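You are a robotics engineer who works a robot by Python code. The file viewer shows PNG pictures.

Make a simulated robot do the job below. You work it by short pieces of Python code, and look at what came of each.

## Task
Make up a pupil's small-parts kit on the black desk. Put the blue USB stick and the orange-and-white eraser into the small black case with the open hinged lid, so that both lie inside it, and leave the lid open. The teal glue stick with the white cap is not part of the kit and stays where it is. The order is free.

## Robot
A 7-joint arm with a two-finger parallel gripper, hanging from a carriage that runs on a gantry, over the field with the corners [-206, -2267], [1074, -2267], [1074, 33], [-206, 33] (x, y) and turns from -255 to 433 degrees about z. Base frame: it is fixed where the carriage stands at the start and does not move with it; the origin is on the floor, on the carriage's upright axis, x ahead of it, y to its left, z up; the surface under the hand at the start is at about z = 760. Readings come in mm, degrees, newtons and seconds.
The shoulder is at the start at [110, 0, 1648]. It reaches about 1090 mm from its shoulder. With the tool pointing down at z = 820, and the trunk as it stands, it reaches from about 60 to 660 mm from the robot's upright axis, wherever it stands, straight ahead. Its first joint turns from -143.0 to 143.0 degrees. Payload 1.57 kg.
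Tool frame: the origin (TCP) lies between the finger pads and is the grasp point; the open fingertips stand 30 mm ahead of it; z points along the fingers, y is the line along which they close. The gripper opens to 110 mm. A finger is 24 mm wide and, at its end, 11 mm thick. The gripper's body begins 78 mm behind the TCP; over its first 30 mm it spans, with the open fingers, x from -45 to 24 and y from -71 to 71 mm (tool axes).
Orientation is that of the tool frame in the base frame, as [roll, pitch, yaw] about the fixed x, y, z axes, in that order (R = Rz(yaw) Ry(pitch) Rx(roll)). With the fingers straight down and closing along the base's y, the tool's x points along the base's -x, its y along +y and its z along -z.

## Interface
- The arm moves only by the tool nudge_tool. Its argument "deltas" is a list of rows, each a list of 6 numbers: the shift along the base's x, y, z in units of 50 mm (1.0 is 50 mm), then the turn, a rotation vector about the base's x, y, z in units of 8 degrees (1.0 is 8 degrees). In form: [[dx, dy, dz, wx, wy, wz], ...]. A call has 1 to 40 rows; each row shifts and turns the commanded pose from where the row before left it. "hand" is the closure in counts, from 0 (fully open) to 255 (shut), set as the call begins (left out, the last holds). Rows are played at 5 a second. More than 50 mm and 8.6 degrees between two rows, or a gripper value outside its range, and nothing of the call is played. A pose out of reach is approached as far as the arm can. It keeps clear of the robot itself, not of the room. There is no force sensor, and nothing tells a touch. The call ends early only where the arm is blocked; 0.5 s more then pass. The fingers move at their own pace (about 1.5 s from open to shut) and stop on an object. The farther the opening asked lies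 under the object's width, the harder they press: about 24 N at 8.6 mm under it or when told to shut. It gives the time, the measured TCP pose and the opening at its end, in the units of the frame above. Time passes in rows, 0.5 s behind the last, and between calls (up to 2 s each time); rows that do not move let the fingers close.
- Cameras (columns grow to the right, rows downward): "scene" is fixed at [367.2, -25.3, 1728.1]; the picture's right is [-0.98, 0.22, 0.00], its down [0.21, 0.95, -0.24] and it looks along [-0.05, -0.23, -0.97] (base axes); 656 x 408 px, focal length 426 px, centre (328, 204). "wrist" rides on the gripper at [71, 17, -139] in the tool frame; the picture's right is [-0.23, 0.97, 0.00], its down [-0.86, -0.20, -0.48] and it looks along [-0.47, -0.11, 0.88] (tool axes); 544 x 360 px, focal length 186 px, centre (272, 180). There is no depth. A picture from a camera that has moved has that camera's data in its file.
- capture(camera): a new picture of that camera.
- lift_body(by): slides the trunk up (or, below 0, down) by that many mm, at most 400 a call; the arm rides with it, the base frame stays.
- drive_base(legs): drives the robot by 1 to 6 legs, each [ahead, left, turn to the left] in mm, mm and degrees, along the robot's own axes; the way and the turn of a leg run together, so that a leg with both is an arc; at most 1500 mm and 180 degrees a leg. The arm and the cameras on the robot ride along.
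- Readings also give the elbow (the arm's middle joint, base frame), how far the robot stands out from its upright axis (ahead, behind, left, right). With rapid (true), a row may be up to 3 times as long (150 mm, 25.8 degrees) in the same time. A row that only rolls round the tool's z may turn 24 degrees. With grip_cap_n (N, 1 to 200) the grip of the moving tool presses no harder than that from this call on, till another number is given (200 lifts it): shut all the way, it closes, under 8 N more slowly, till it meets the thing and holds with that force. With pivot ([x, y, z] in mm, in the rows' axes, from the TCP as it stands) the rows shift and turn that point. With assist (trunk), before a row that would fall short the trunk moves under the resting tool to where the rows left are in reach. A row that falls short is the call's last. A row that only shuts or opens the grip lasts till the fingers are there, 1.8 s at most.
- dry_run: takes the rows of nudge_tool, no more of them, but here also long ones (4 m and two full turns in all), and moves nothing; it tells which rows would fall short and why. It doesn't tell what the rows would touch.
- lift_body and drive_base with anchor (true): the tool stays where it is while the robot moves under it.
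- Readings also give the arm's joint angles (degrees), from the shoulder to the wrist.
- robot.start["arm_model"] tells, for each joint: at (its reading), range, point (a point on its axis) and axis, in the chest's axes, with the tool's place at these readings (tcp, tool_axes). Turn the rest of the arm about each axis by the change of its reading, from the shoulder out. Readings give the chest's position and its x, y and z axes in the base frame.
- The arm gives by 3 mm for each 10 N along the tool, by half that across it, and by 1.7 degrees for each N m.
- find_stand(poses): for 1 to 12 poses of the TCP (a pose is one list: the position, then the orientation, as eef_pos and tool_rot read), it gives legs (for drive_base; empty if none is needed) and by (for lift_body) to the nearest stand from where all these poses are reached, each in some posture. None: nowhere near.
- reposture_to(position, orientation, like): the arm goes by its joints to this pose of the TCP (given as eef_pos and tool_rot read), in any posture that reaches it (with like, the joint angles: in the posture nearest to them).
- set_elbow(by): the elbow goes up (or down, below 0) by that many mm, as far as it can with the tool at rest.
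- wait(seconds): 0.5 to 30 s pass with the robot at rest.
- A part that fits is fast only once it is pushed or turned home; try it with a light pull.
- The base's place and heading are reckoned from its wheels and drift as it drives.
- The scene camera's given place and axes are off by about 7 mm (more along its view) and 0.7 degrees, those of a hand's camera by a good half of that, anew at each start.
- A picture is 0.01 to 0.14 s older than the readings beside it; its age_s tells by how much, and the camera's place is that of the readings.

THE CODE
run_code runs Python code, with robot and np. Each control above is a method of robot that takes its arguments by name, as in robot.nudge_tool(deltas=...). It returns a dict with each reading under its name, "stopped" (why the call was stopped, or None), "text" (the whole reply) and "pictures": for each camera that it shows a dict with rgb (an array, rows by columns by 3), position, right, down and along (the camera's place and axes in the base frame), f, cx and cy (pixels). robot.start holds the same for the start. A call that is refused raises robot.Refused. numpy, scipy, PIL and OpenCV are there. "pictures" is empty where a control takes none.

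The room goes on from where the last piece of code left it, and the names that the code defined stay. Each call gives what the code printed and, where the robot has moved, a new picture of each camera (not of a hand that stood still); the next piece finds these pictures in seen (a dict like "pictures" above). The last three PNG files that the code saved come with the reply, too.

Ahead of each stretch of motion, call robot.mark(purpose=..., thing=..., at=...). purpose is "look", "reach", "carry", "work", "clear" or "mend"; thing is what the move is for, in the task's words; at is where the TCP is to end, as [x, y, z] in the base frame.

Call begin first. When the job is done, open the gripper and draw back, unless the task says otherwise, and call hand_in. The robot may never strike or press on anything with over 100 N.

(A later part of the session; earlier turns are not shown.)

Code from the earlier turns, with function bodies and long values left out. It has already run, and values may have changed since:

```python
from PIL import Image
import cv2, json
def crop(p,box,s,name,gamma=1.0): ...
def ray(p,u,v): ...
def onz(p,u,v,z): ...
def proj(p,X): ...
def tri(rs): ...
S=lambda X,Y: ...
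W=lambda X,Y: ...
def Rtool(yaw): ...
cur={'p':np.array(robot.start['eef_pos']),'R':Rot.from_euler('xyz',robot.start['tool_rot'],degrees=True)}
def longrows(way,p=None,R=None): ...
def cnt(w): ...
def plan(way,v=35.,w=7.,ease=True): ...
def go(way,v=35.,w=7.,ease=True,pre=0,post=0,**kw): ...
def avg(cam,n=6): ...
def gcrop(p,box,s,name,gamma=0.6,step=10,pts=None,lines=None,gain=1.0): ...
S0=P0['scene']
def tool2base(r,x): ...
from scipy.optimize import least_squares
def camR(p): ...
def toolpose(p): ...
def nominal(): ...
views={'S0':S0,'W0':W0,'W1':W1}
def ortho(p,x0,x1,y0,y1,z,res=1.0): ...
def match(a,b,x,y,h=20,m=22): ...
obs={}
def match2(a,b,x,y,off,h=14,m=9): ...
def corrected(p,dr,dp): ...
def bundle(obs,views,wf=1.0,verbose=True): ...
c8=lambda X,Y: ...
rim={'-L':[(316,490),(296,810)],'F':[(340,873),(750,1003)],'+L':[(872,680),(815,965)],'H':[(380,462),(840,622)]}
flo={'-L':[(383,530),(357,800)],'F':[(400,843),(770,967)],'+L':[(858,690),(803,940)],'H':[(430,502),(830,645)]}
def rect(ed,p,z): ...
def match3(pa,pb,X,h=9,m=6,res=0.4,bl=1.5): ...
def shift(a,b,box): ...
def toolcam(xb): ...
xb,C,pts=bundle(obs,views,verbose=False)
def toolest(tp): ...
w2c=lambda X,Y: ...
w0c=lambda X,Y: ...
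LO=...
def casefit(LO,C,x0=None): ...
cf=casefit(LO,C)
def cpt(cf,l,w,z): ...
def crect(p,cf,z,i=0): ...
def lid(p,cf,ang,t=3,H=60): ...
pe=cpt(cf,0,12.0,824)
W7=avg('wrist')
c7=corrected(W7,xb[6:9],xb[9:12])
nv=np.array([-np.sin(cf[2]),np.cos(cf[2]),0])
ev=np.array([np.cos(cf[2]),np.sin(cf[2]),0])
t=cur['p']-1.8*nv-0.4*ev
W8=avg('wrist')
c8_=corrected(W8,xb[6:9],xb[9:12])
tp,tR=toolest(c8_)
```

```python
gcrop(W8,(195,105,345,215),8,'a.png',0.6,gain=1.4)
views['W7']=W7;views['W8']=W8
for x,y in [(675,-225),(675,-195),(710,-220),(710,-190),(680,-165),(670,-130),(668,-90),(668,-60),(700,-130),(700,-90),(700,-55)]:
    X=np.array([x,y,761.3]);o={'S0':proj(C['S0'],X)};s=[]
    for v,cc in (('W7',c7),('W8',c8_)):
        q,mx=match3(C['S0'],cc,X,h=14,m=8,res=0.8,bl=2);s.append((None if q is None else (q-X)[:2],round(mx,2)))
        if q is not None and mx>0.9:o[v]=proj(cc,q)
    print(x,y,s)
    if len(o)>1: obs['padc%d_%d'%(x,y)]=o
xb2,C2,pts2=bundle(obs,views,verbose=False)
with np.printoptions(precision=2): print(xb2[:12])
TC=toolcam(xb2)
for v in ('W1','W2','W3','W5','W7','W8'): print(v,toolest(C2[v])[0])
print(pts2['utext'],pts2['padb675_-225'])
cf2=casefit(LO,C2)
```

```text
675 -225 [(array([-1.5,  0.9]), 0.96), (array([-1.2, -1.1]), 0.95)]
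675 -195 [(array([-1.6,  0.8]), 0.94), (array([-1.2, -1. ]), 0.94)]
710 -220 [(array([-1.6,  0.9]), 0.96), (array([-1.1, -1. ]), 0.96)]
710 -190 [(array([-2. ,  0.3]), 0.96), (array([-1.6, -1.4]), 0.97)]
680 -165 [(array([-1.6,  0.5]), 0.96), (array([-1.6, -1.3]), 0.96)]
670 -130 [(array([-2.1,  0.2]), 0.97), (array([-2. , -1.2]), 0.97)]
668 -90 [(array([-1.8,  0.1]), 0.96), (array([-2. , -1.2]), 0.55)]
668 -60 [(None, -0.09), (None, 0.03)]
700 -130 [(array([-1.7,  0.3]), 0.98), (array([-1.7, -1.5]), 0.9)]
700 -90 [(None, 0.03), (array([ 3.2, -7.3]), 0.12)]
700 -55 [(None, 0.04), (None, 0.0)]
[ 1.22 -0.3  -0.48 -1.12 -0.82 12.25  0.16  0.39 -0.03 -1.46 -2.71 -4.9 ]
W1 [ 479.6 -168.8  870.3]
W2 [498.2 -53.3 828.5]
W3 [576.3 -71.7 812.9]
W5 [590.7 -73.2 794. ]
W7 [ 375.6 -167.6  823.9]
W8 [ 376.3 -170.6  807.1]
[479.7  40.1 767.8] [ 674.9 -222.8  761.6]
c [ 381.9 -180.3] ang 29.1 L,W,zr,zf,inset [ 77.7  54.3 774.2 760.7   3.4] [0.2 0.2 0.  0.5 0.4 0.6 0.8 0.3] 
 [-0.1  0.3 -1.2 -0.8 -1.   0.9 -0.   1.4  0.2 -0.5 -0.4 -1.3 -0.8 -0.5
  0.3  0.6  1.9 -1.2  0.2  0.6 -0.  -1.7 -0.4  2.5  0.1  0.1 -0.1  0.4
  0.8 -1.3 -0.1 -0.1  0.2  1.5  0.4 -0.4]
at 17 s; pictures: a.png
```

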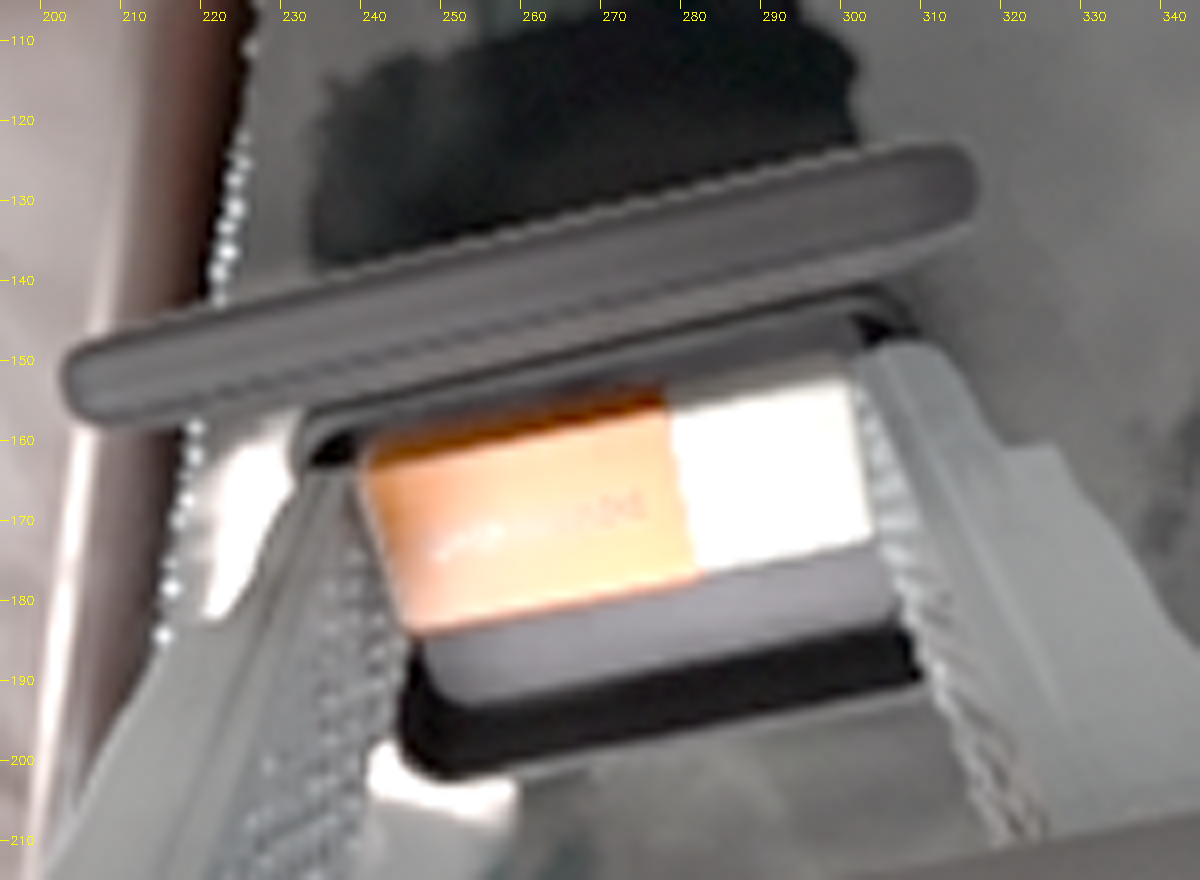

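```python
robot.mark(purpose='clear',thing='orange-and-white eraser',at=[376.7,-171.4,804.3])
t=cur['p']-[0,0,1.2]
r=go([(t,Rtool(119))],ease=False,post=2,hand=cnt(69))
W9=avg('wrist');c9=corrected(W9,xb2[6:9],xb2[9:12]);tp,tR=toolest(c9);print(tp)
gcrop(W9,(205,105,345,215),9,'a.png',0.6,gain=1.2)
```

```text
3 rows; stopped None cmd [ 376.7 -171.4  804.3] meas [376.2, -172.8, 808.1] [-180.0, 0.2, 119.0] w 68.5 J [66.5, -4.1, -25.3, 22.8, -50.5, -26.0, -6.2] t 18.0
[array([356.4, -99.9, 945.8]), array([356.4, -99.9, 945.8])]
[ 375.8 -171.2  807.3]
at 18 s; pictures: scene, wrist, a.png
```

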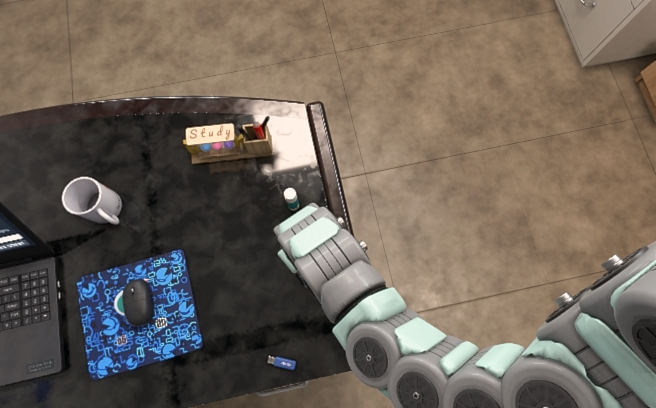

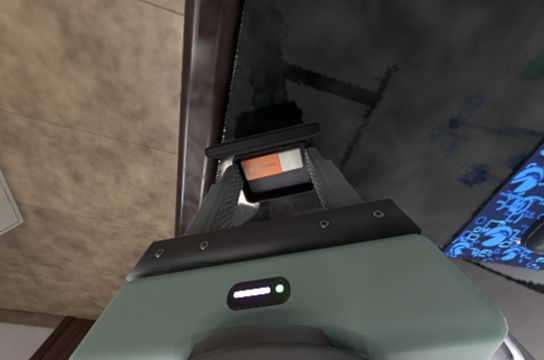

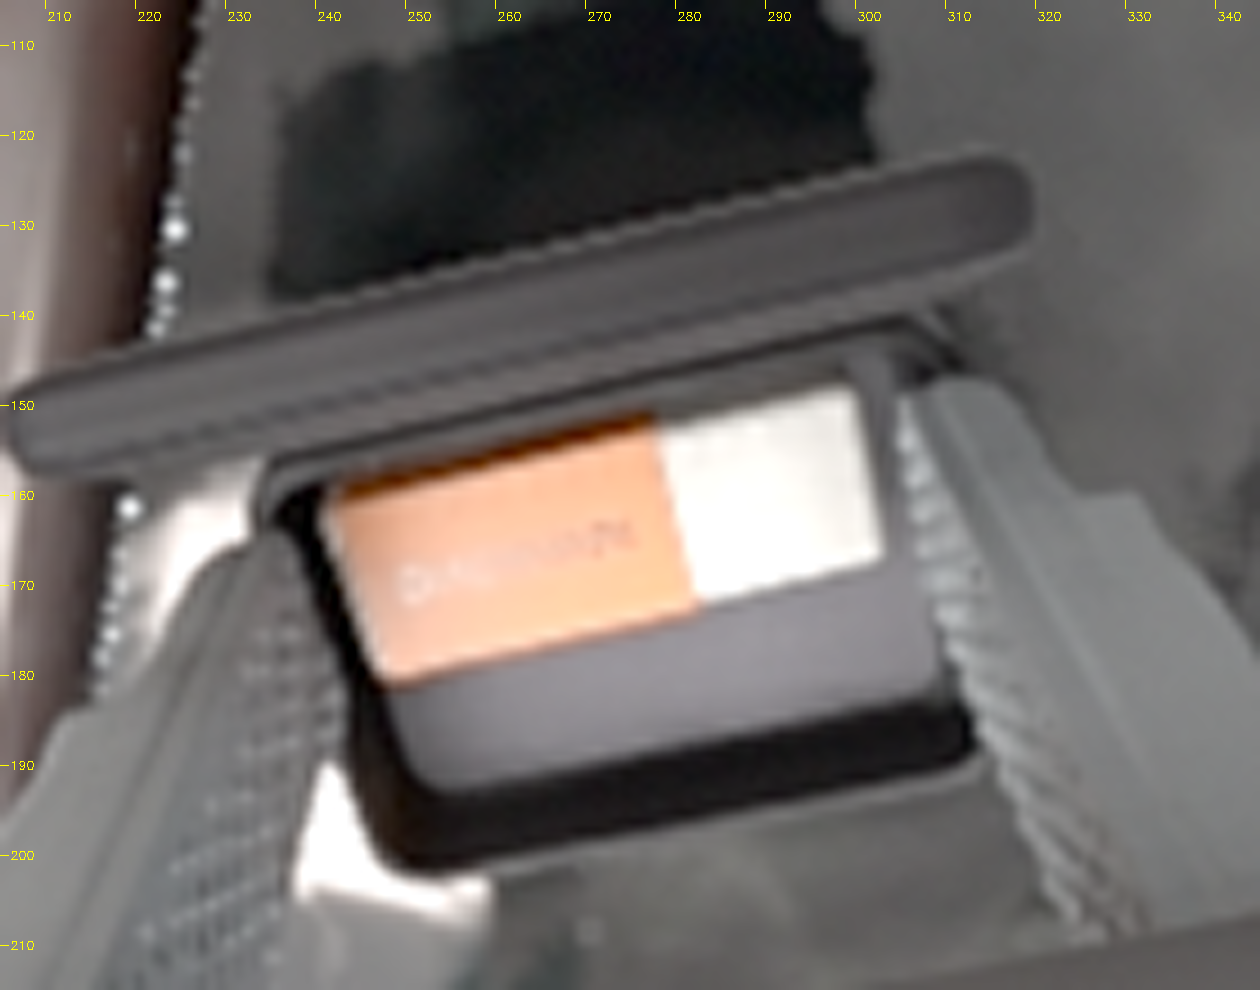

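```python
def rortho(p,c,ang,hl,hw,z,res=0.15):
    e=np.array([np.cos(np.radians(ang)),np.sin(np.radians(ang)),0]);n=np.array([-e[1],e[0],0])
    A,B=np.meshgrid(np.arange(-hl,hl,res),np.arange(-hw,hw,res));Q=np.array([c[0],c[1],z])+A[...,None]*e+B[...,None]*n-p['position']
    zz=Q@p['along'];u=p['cx']+p['f']*(Q@p['right'])/zz-0.5;v=p['cy']+p['f']*(Q@p['down'])/zz-0.5
    im=cv2.remap(np.array(p['rgb'],np.float32),u.astype(np.float32),v.astype(np.float32),cv2.INTER_CUBIC)
    im=np.clip(290*(np.clip(im,0,255)/255)**0.65,0,255).astype(np.uint8).copy()
    for a in range(-int(hl//10)*10,int(hl)+1,10):
        for b in range(-int(hw//10)*10,int(hw)+1,10): cv2.drawMarker(im,(int((a+hl)/res),int((b+hw)/res)),(255,0,0) if a==b==0 else (255,255,0),cv2.MARKER_CROSS,7,1)
    return im
uc=np.array([487.,37.]);ua=154.5
ims=[rortho(C2[v],uc,ua,42,22,z) for v in ('W2','W3','W5','S0') for z in (767.7,)]
ims2=[rortho(C2[v],uc,ua,42,22,759.) for v in ('W2','W3','W5','W1')]
Image.fromarray(np.hstack([np.vstack(ims),np.vstack(ims2)])).save('a.png')
```

```text
at 18 s; pictures: a.png
```

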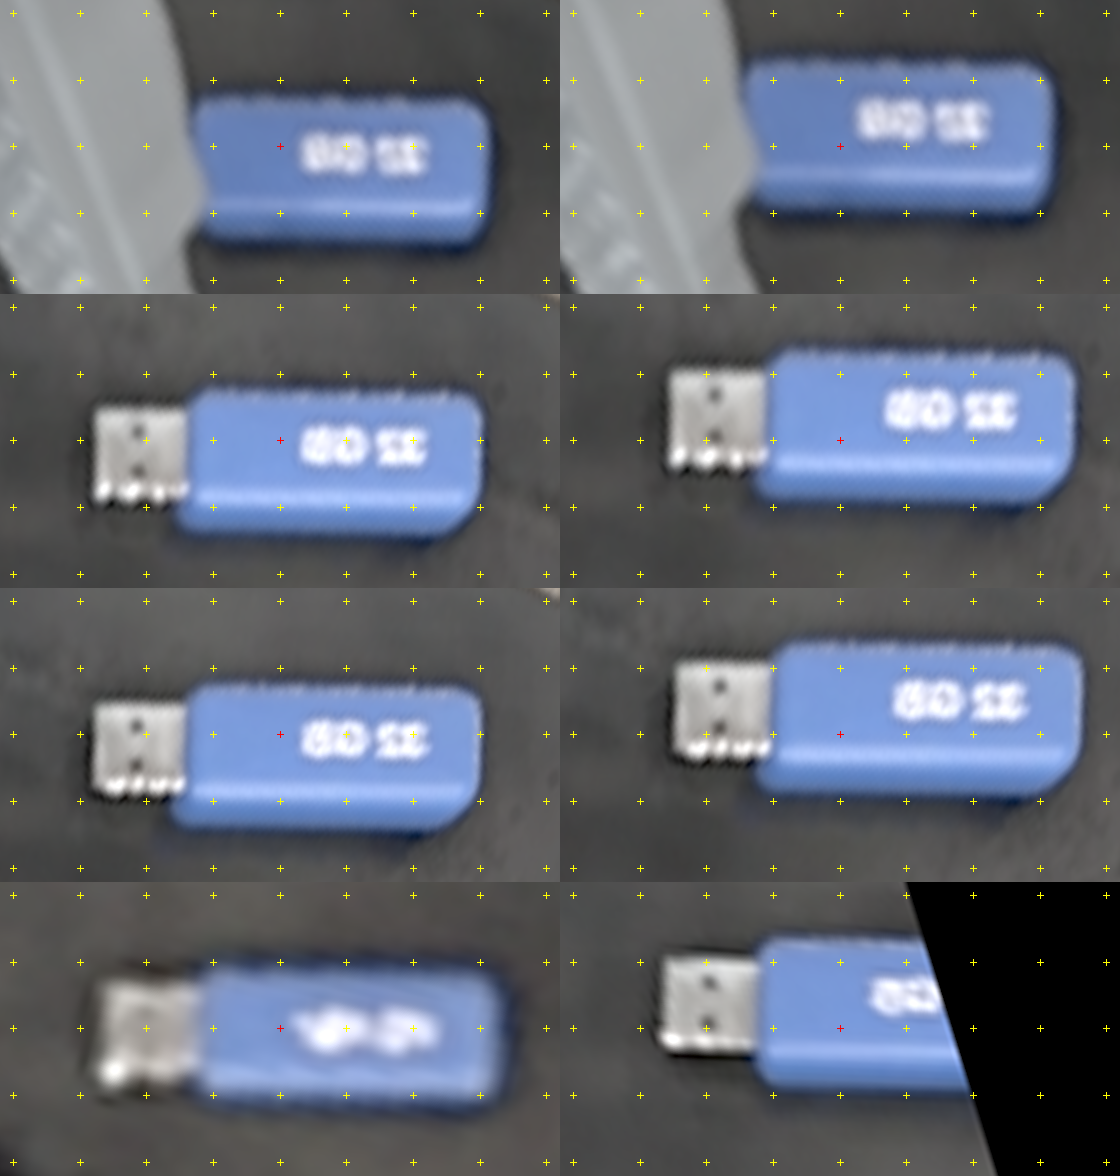

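```python
robot.mark(purpose='reach',thing='blue USB stick',at=[482.2,38.6,792])
r=go([([377,-171.6,836],Rtool(119)),([412,-152,872],Rtool(123)),([455,-60,870],Rtool(140)),([479,27,832],Rtool(155.3)),([482.2,38.6,812],Rtool(155.3))],v=33,w=7.5,post=1,hand=cnt(38))
W10=avg('wrist');c10=corrected(W10,xb2[6:9],xb2[9:12]);tp,tR=toolest(c10);print(tp,tR.as_euler('xyz',degrees=True))
Image.fromarray(np.vstack([rortho(c10,uc,ua,42,22,z,0.1) for z in (767.7,759.)])).save('a.png')
gcrop(W10,(225,115,325,205),10,'b.png',0.7)
```

```text
13 rows; stopped None cmd [482.2  38.6 812. ] meas [482.8, 39.9, 810.4] [-179.8, -0.2, 155.3] w 38.1 J [35.6, -1.6, -27.1, 18.5, -56.4, -25.4, 2.2] t 21.0
[array([425.9,  86. , 949.7]), array([425.9,  86. , 949.7])]
[483.1  40.7 810.7] [-179.9   -0.1  155.4]
at 21 s; pictures: scene, wrist, a.png, b.png
```

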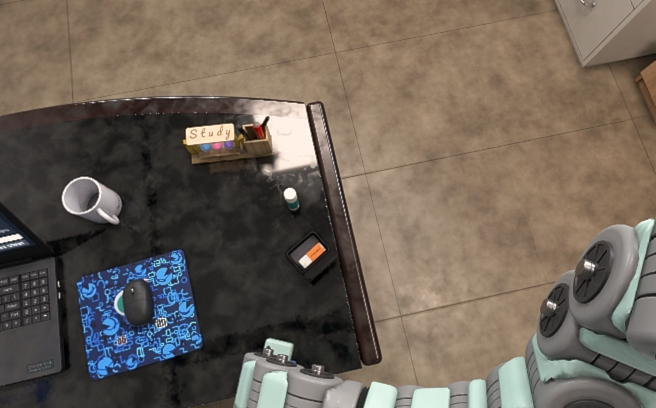

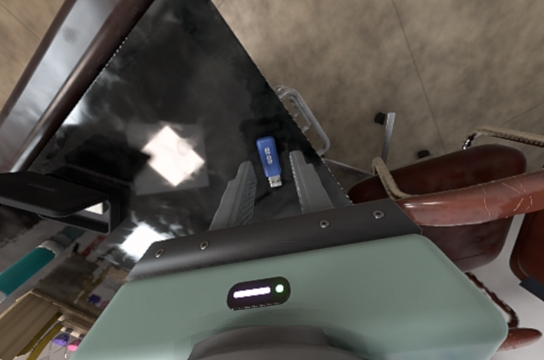

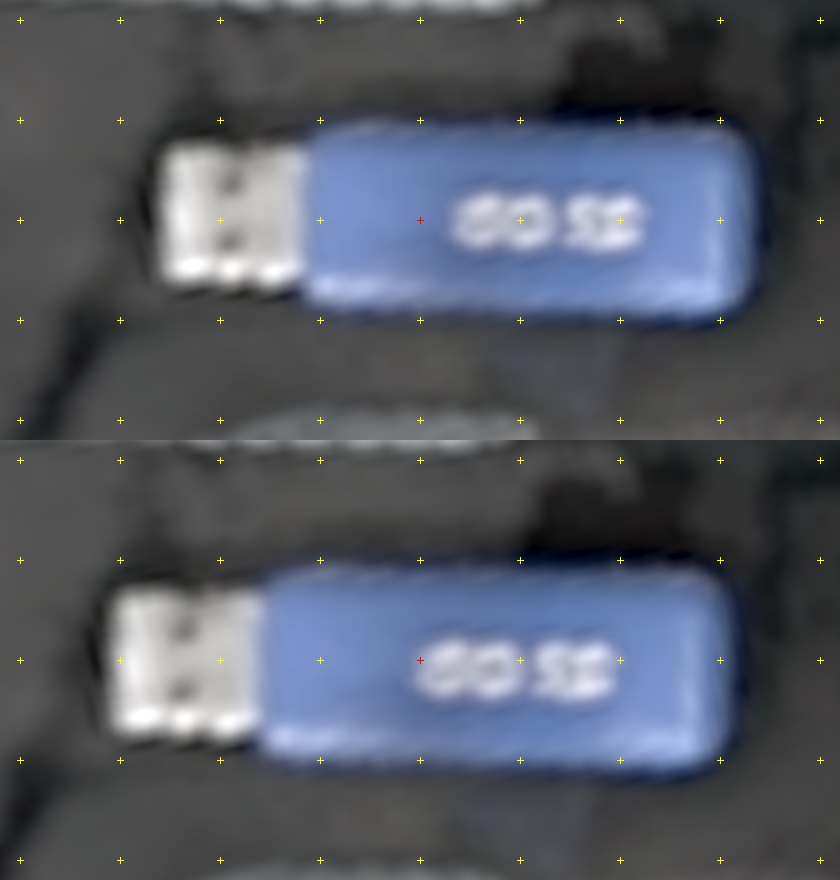

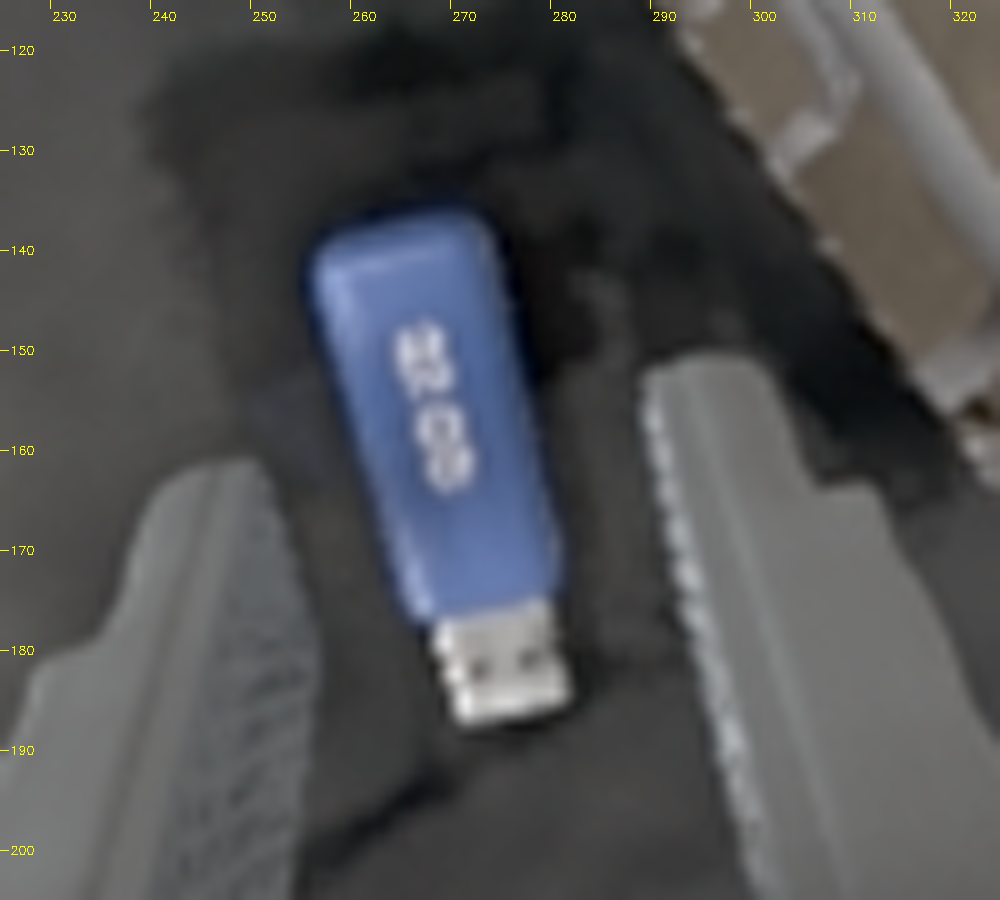

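```python
t=np.array([481.5,37.2,793.0])
robot.mark(purpose='reach',thing='blue USB stick',at=[float(x) for x in t])
r=go([(t,Rtool(155.3))],v=9,post=0)
W11=avg('wrist',3);c11=corrected(W11,xb2[6:9],xb2[9:12]);print(toolest(c11)[0])
A=np.float32(W10['rgb'][135:190,255:285]).mean(2)
q,mx=match3(c10,c11,onz(c10,268.3,155.5,767.7),h=12,m=8);print(q-onz(c10,268.3,155.5,767.7),mx)
if mx>0.9 and np.linalg.norm(q-onz(c10,268.3,155.5,767.7))<4:
    r=robot.nudge_tool(deltas=[[0]*6],hand=255,grip_cap_n=12);print(r['grip_width'],r['eef_pos'],r['time'],r['stopped'])
W12=avg('wrist');gcrop(W12,(225,115,325,205),10,'b.png',0.7)
S1=robot.capture(camera='scene')['pictures']['scene'];cs=corrected(S1,xb2[0:3],xb2[3:6])
Image.fromarray(np.vstack([rortho(cc,cf2[:2],np.degrees(cf2[2]),55,42,775.,0.15) for cc in (C2['S0'],cs)])).save('a.png')
```

```text
5 rows; stopped None cmd [481.5  37.2 793. ] meas [480.8, 36.1, 794.4] [-179.8, -0.1, 155.3] w 38.1 J [37.7, -1.4, -25.8, 17.4, -54.6, -24.6, 3.6] t 22.4
[array([425.7,  82.4, 933.4]), array([425.7,  82.4, 933.4])]
[482.9  37.  794.4]
[ 1.4 -1.   0. ] 0.9860257506370544
17.1 [481.9, 36.4, 795.7] 23.7 None
[array([423.8,  84.3, 933.9]), array([423.8,  84.3, 933.9])]
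at 24 s; pictures: scene, wrist, b.png, a.png
```

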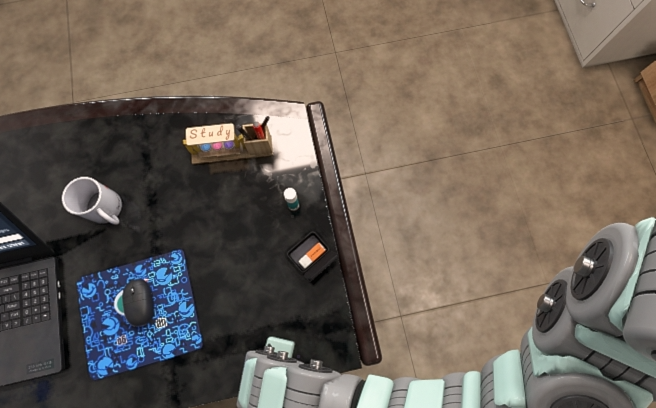

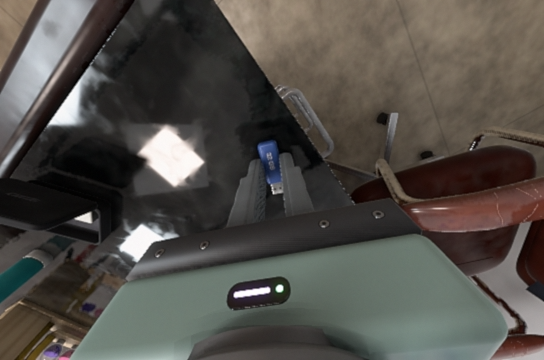

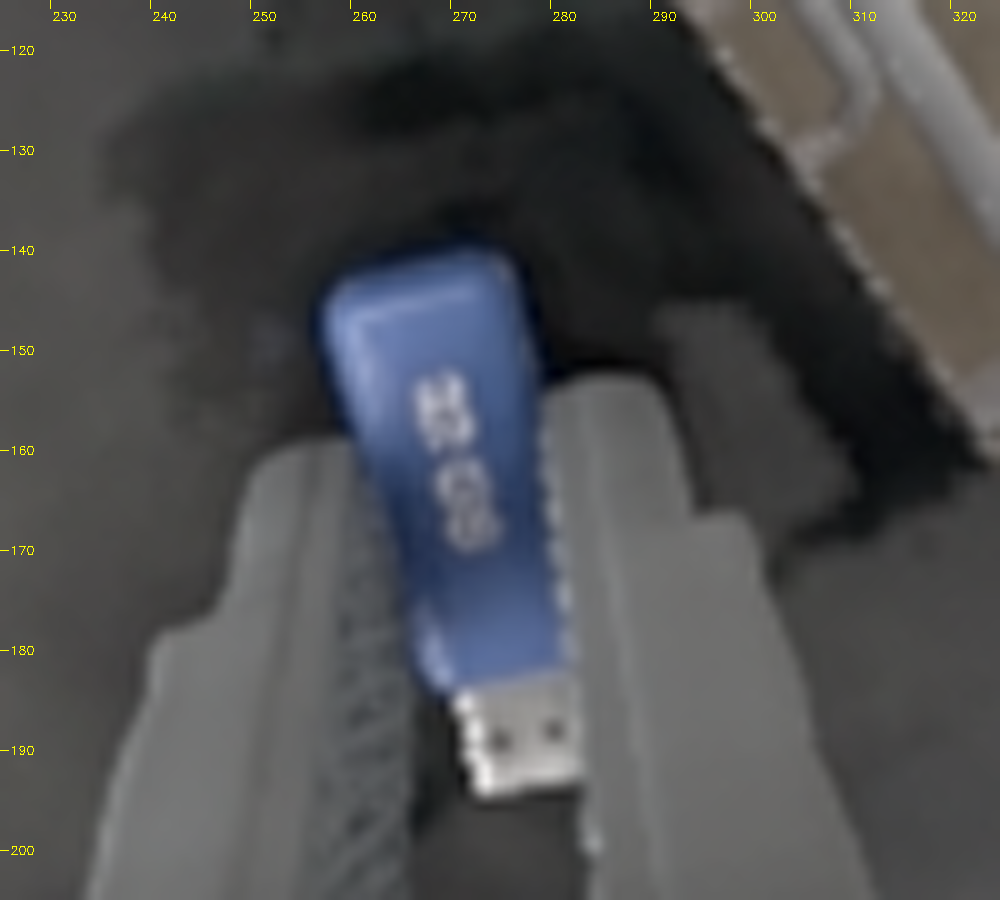

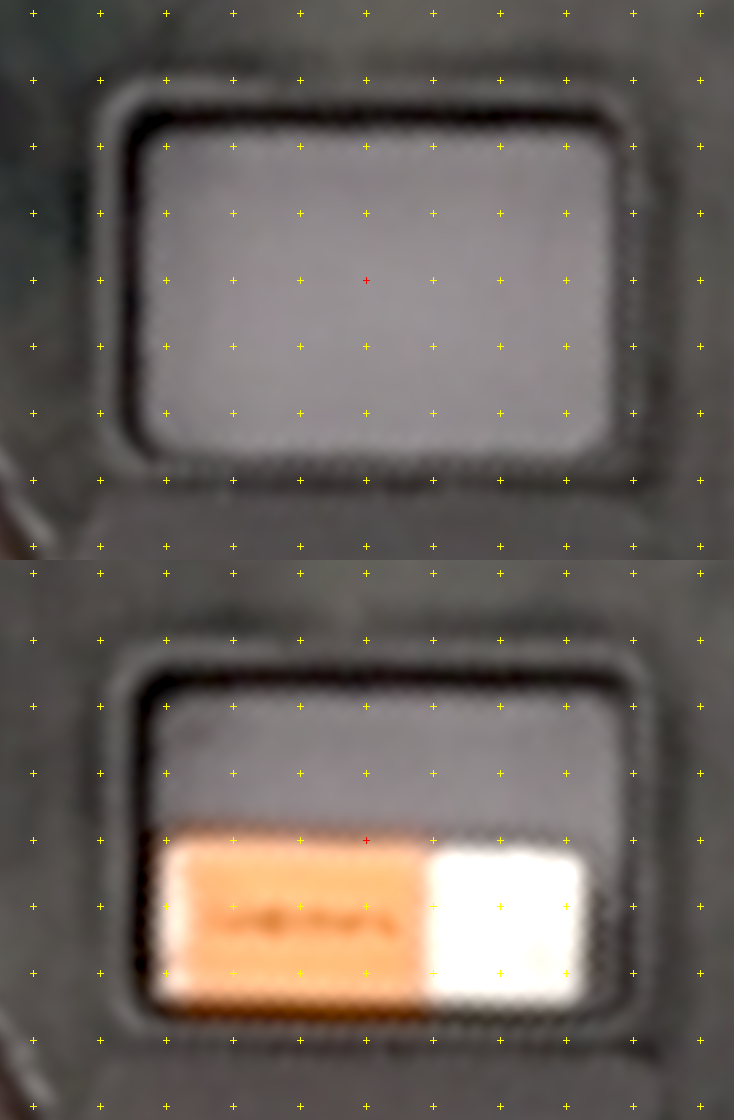

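```python
def ecc(a,b,box,mode=cv2.MOTION_AFFINE):
    A=np.float32(a['rgb']).mean(2);B=np.float32(b['rgb']).mean(2)
    M=np.array([[1,0,box[0]],[0,1,box[1]]],np.float32)
    cc,M=cv2.findTransformECC(A[box[1]:box[3],box[0]:box[2]],B,M,mode,(3,200,1e-6),None,1)
    c=np.array([(box[2]-box[0])/2,(box[3]-box[1])/2]);return round(cc,3),np.round(M[:,:2]@c+M[:,2]-c-box[:2],2).tolist(),np.round(M[:,:2],3).tolist()
for bx_ in ((285,80,335,150),(370,105,435,165),(20,10,110,110),(380,150,520,230),(262,148,278,174)):
    print(bx_,ecc(W11,W12,bx_,cv2.MOTION_TRANSLATION)[:2])
TC=toolcam(xb2)
def tortho(p,z,hx=42,hy=22,res=0.1):
    q=dict(TC);q['rgb']=p['rgb'];return rortho(q,[0,0],0,hx,hy,z,res)
Image.fromarray(np.vstack([tortho(W10,43),tortho(W11,26),tortho(W12,26)])).save('a.png')
```

```text
(285, 80, 335, 150) (0.981, [-0.79, 0.12])
(370, 105, 435, 165) (0.995, [-0.44, -0.1])
(20, 10, 110, 110) (0.998, [-0.85, 0.03])
(380, 150, 520, 230) (0.995, [-0.57, -0.1])
(262, 148, 278, 174) (0.705, [-0.3, 0.04])
at 24 s; pictures: a.png
```

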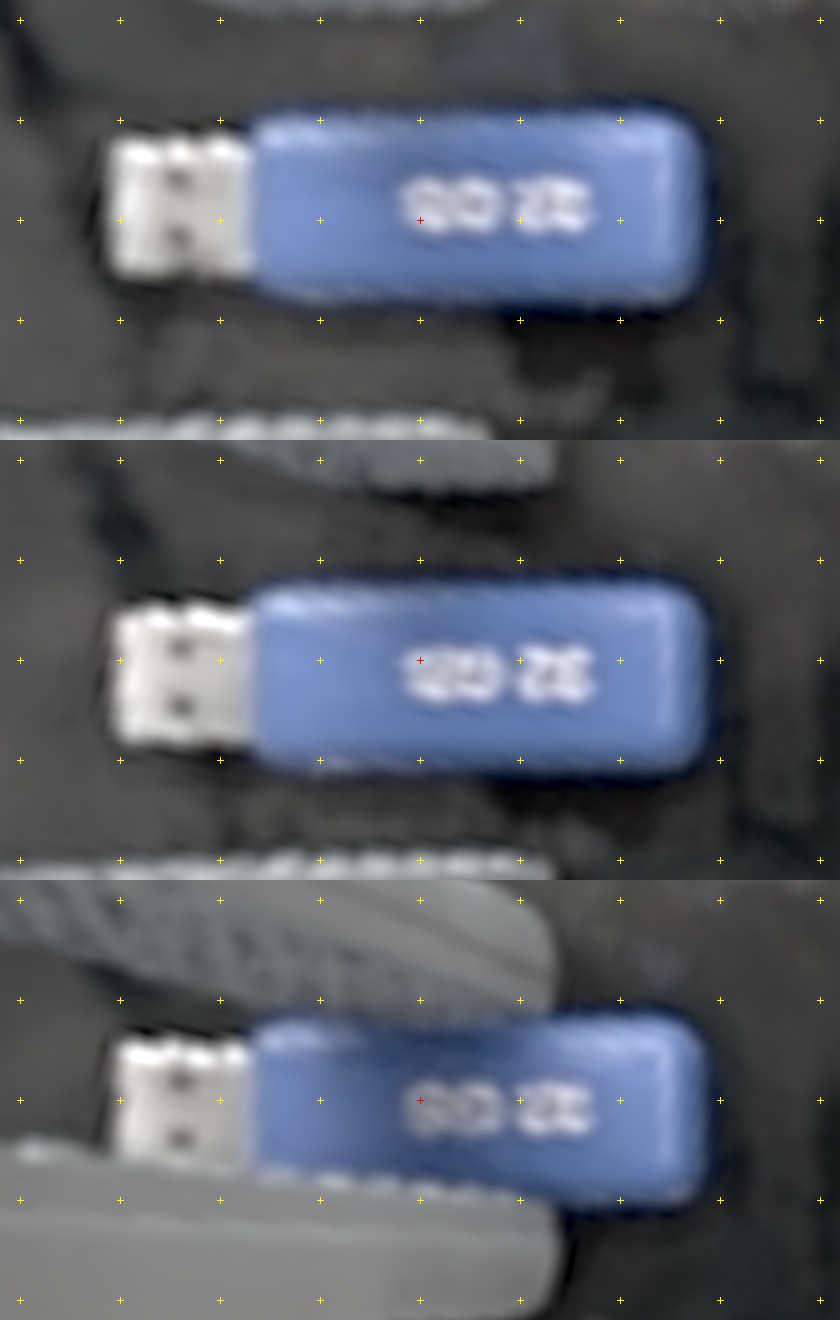

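```python
cf3=cf2.copy();cf3[:2]+=2.2*ev[:2];cf3[5]=776.;cf3[6]=762.5
pu=cpt(cf3,-2.0,-13.0,822)
robot.mark(purpose='carry',thing='blue USB stick',at=[float(pu[0]),float(pu[1]),809])
r=go([([481.5,36,812],Rtool(155.3))],v=12)
pw_=r['pictures']['wrist'];e_=ecc(W12,pw_,(262,148,278,174),cv2.MOTION_TRANSLATION);print(e_)
if abs(r['grip_width']-17.1)<1.0 and np.hypot(*e_[1])<1.5:
    r=go([([481,10,835],Rtool(163)),([474,-70,850],Rtool(187)),([450,-150,848],Rtool(209)),(cpt(cf3,22,-13,836),Rtool(209)),(pu,Rtool(209))],v=28,w=7.5,post=1)
W13=avg('wrist');c13=corrected(W13,xb2[6:9],xb2[9:12]);tp,tR=toolest(c13);print(tp,tR.as_euler('xyz',degrees=True),'l,w',(tp-cpt(cf3,0,0,0))@ev,(tp-cpt(cf3,0,0,0))@nv)
gcrop(W13,(215,105,345,215),9,'a.png',0.6,gain=1.2,lines=[(crect(c13,cf3,cf3[5]),(255,0,0)),(crect(c13,cf3,cf3[6],cf3[7]),(0,255,0))])
```

```text
4 rows; stopped None cmd [481.5  36.  812. ] meas [481.2, 36.7, 812.7] [-179.9, -0.2, 155.1] w 17.0 J [35.1, -1.6, -26.9, 18.9, -55.8, -25.6, 1.7] t 24.9
Traceback (most recent call last):
  File "code30", line 6, in <module>
    pw_=r['pictures']['wrist'];e_=ecc(W12,pw_,(262,148,278,174),cv2.MOTION_TRANSLATION);print(e_)
        ~~~~~~~~~~~~~^^^^^^^^^
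KeyError: 'wrist'
at 25 s; pictures: scene, wrist
```

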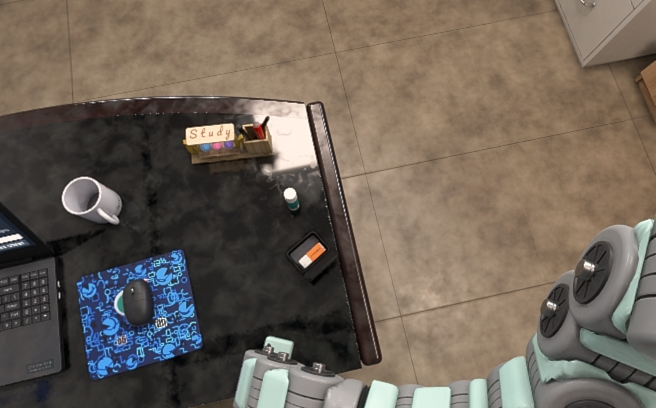

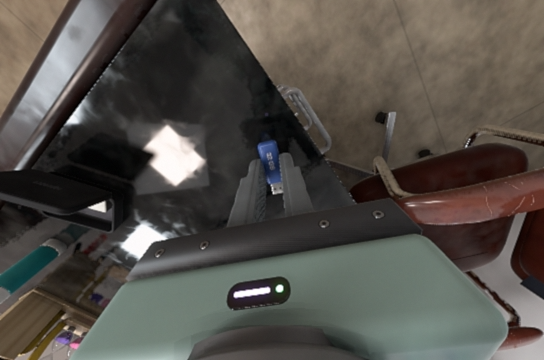

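```python
e_=ecc(W12,seen['wrist'],(262,148,278,174),cv2.MOTION_TRANSLATION);print(e_)
if np.hypot(*e_[1])<1.5:
    robot.mark(purpose='carry',thing='blue USB stick',at=[float(pu[0]),float(pu[1]),809])
    r=go([([481,10,835],Rtool(163)),([474,-70,850],Rtool(187)),([450,-150,848],Rtool(209)),(cpt(cf3,22,-13,836),Rtool(209)),(pu,Rtool(209))],v=28,w=7.5,post=1)
    W13=avg('wrist');c13=corrected(W13,xb2[6:9],xb2[9:12]);tp,tR=toolest(c13);print(tp,tR.as_euler('xyz',degrees=True),'l,w',(tp-cpt(cf3,0,0,0))@ev,(tp-cpt(cf3,0,0,0))@nv)
    gcrop(W13,(215,105,345,215),9,'a.png',0.6,gain=1.2,lines=[(crect(c13,cf3,cf3[5]),(255,0,0)),(crect(c13,cf3,cf3[6],cf3[7]),(0,255,0))])
```

```text
(0.998, [0.05, -0.01], [[1.0, 0.0], [0.0, 1.0]])
14 rows; stopped None cmd [ 388.4 -191.6  822. ] meas [389.5, -192.5, 821.9] [-179.9, 0.2, -151.0] w 17.0 J [47.0, -1.4, -12.3, 25.2, -24.6, -31.8, -80.5] t 27.8
[array([ 318.2, -210.8,  961.6]), array([ 318.2, -210.8,  961.6])]
[ 389.2 -191.3  822.9] [-179.9    0.2 -151. ] l,w -1.1366211358969782 -13.113765659214334
at 28 s; pictures: scene, wrist, a.png
```

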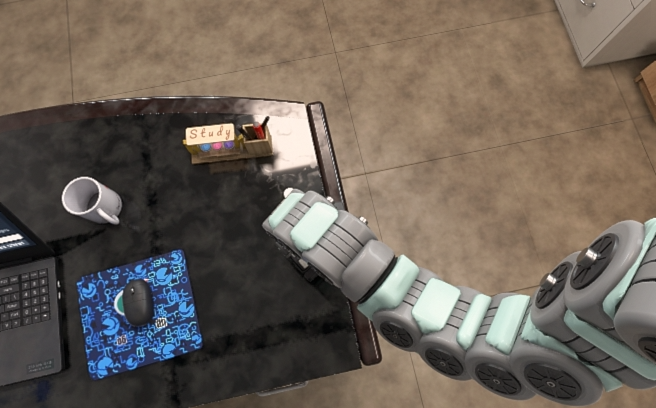

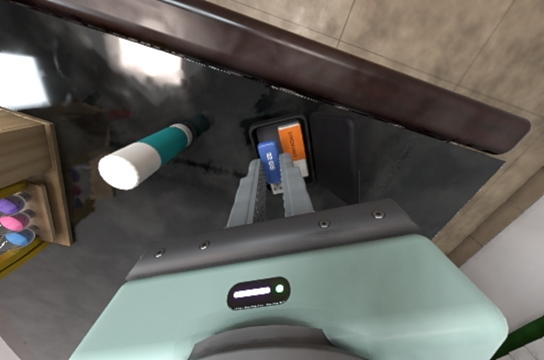

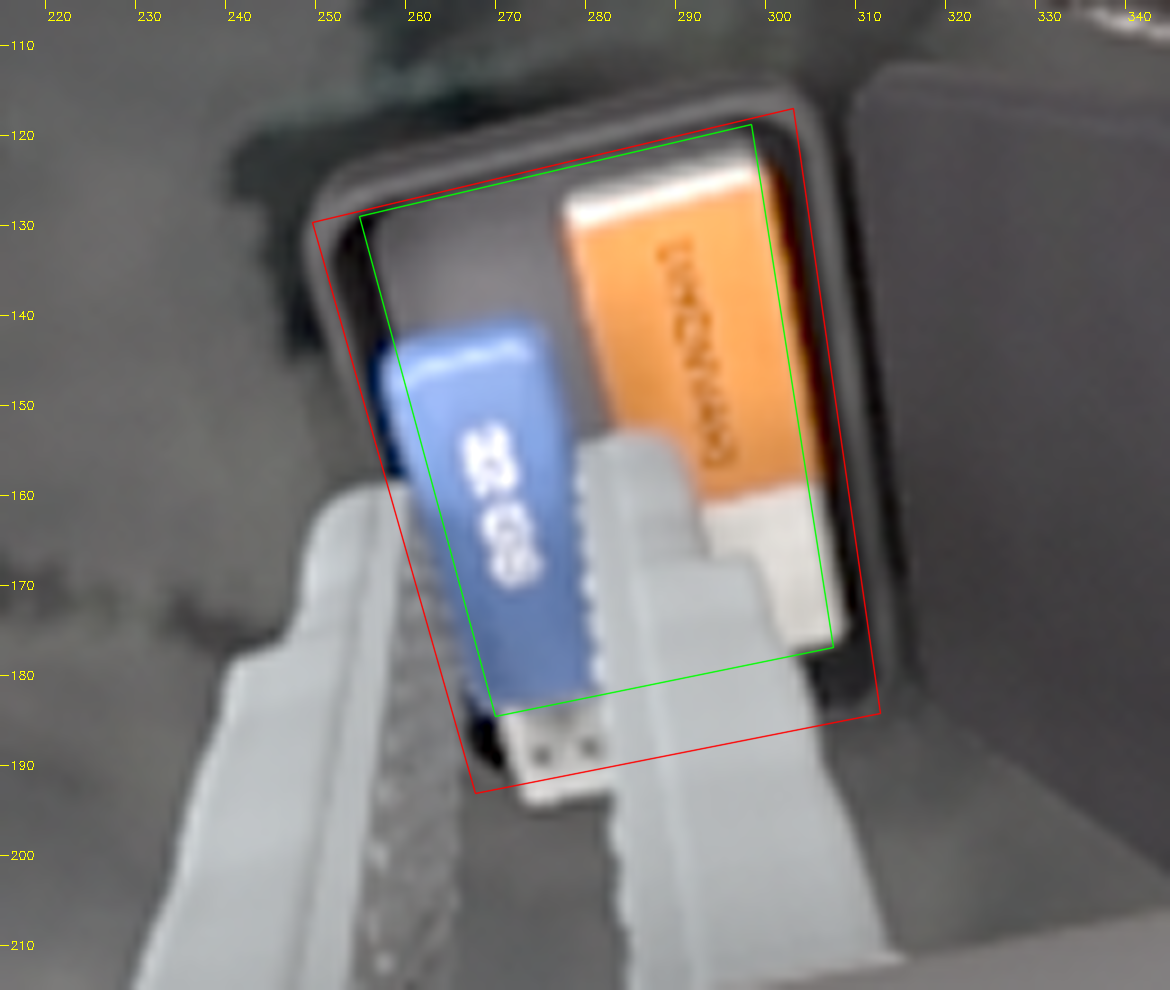

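```python
Image.fromarray(np.vstack([tortho(W13,46.5,50,45,0.12),tortho(W13,27.5,50,20,0.12)])).save('a.png')
```

```text
at 28 s; pictures: a.png
```

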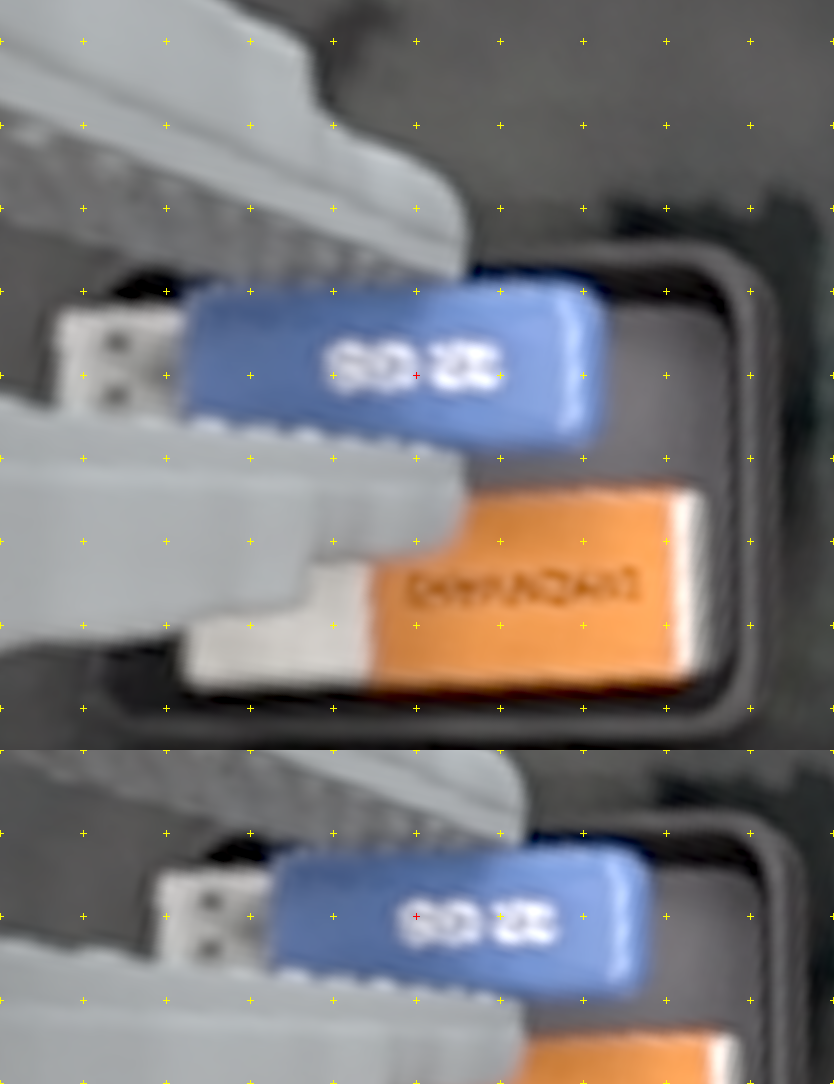

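```python
t=cur['p'].copy();t[2]=808.8
robot.mark(purpose='carry',thing='blue USB stick',at=[float(x) for x in t])
r=go([(t,Rtool(209))],v=7,post=1)
W14=avg('wrist');c14=corrected(W14,xb2[6:9],xb2[9:12]);print(toolest(c14)[0],ecc(W13,W14,(262,148,278,174),cv2.MOTION_TRANSLATION))
Image.fromarray(tortho(W14,33,50,45,0.12)).save('a.png')
```

```text
5 rows; stopped None cmd [ 388.4 -191.6  808.8] meas [388.9, -190.6, 809.3] [180.0, 0.1, -151.0] w 17.0 J [48.1, -1.2, -12.0, 24.2, -24.0, -30.8, -79.8] t 28.9
[array([ 318.3, -210.5,  947.2]), array([ 318.3, -210.5,  947.2])]
[ 388.9 -190.5  808.4] (0.999, [-0.03, 0.02], [[1.0, 0.0], [0.0, 1.0]])
at 29 s; pictures: scene, wrist, a.png
```

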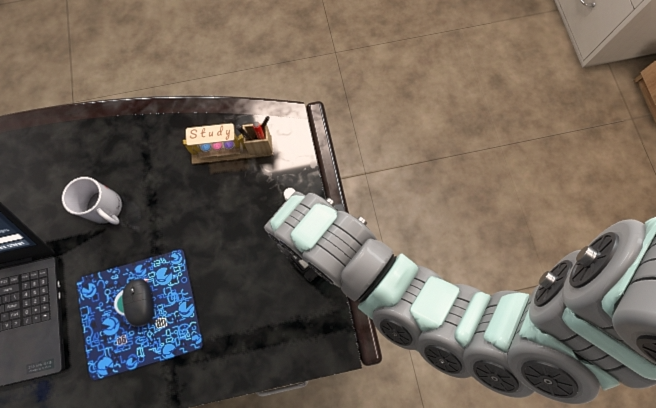

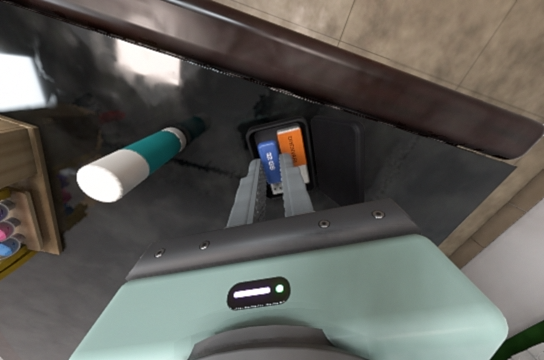

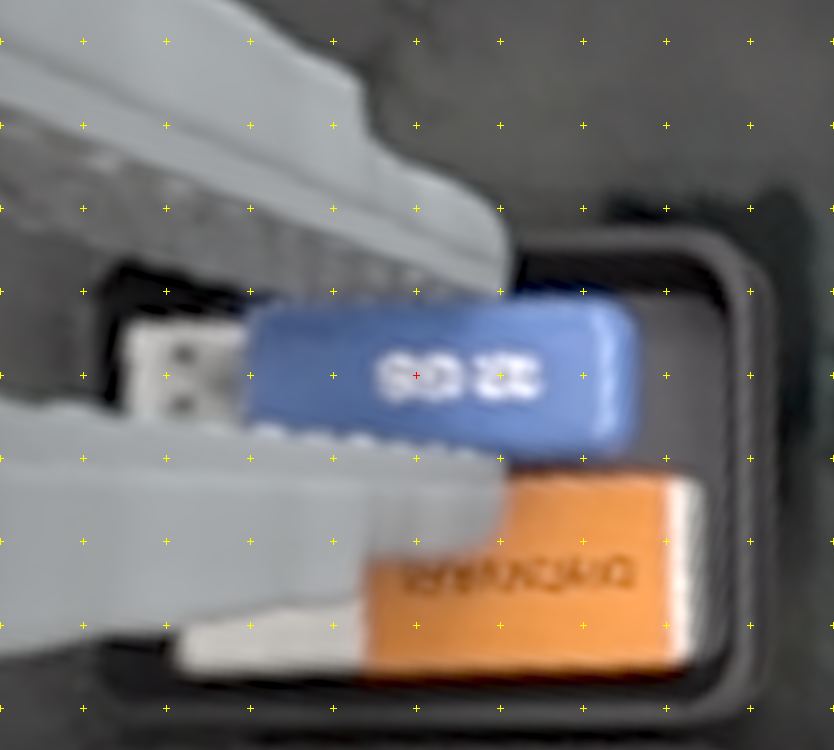

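```python
t=cur['p']-1.3*nv
robot.mark(purpose='clear',thing='blue USB stick',at=[float(x) for x in t])
r=go([(t,Rtool(209))],ease=False,post=2,hand=cnt(27))
W15=avg('wrist')
Image.fromarray(np.vstack([tortho(W15,33,50,45,0.12),tortho(W15,38,50,20,0.12)])).save('a.png')
```

```text
3 rows; stopped None cmd [ 389.  -192.7  808.8] meas [389.8, -192.7, 809.1] [180.0, 0.1, -151.0] w 27.4 J [48.2, -1.2, -11.9, 24.1, -23.8, -30.8, -79.8] t 29.6
[array([ 317.7, -211.3,  947.2]), array([ 317.7, -211.3,  947.2])]
at 30 s; pictures: scene, wrist, a.png
```

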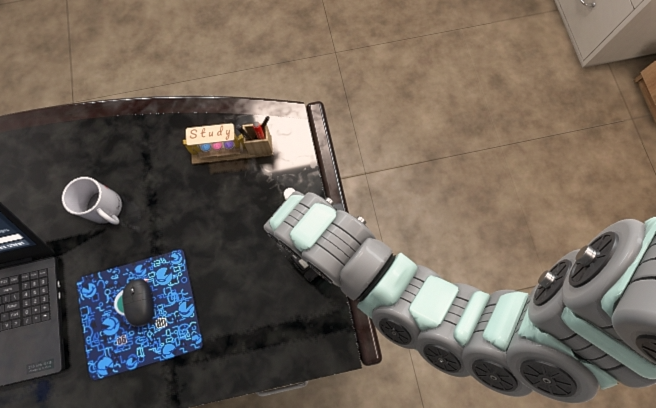

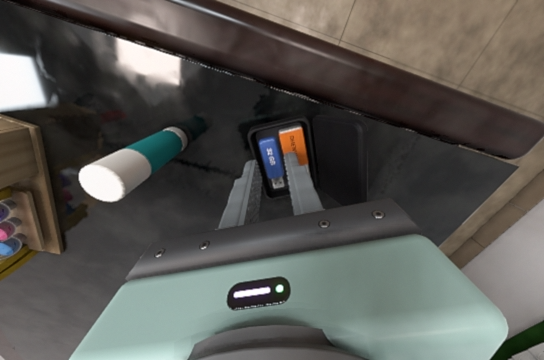

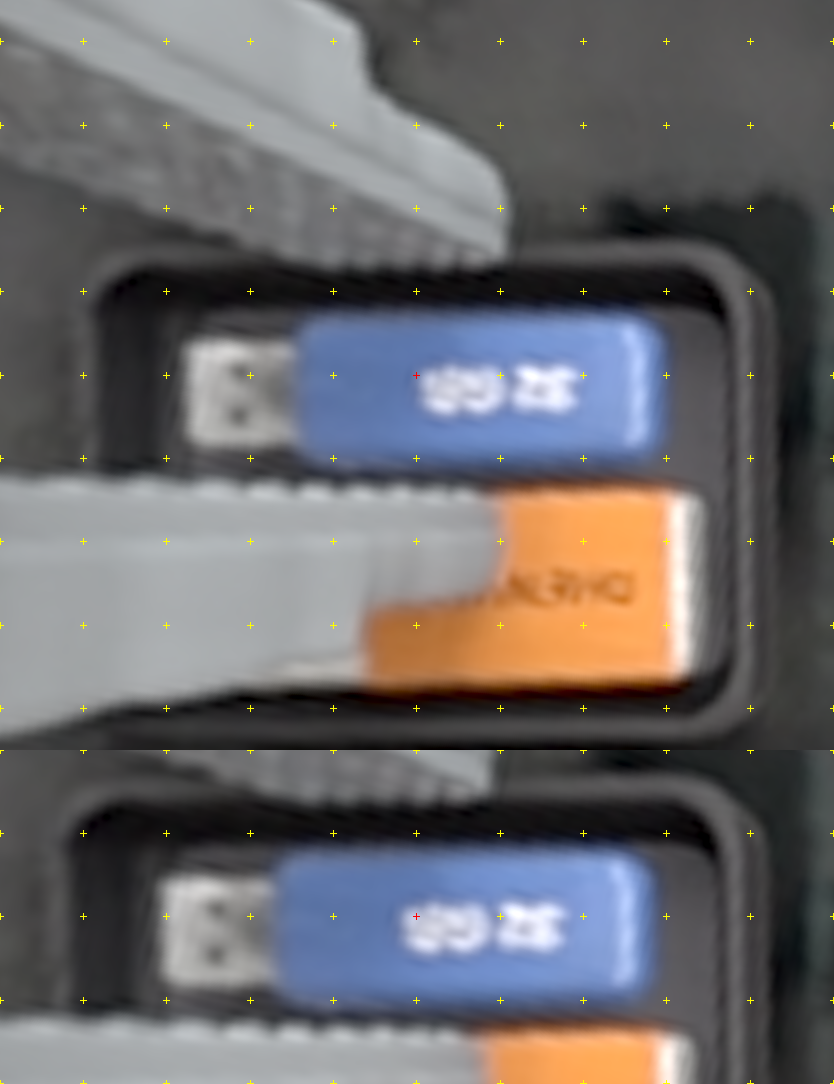

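```python
robot.mark(purpose='clear',thing='small black case',at=[480,-60,950])
r=go([([389.5,-192.5,880],Rtool(209)),([420,-155,930],Rtool(209)),([480,-60,950],Rtool(209))],v=35,hand=0)
S2=avg('scene');cs2=corrected(S2,xb2[0:3],xb2[3:6]);W16=avg('wrist')
gcrop(S2,(270,175,350,295),8,'a.png',0.6,gain=1.1)
gcrop(W16,(90,0,280,150),6,'b.png',0.6,gain=1.1)
print('glue',ecc(S0,S2,(280,184,302,212),cv2.MOTION_TRANSLATION)[:2])
```

```text
10 rows; stopped None cmd [480. -60. 950.] meas [481.5, -59.6, 950.6] [-179.9, -0.3, -151.0] w 109.9 J [24.7, 0.5, -30.4, 28.2, -63.5, -34.1, -73.7] t 32.1
[array([ 367.2,  -25.3, 1728.1]), array([ 367.2,  -25.3, 1728.1])]
[array([ 412.1,  -78.7, 1089.9]), array([ 412.1,  -78.7, 1089.9])]
glue (0.997, [0.02, -0.05])
at 32 s; pictures: scene, wrist, a.png, b.png
```

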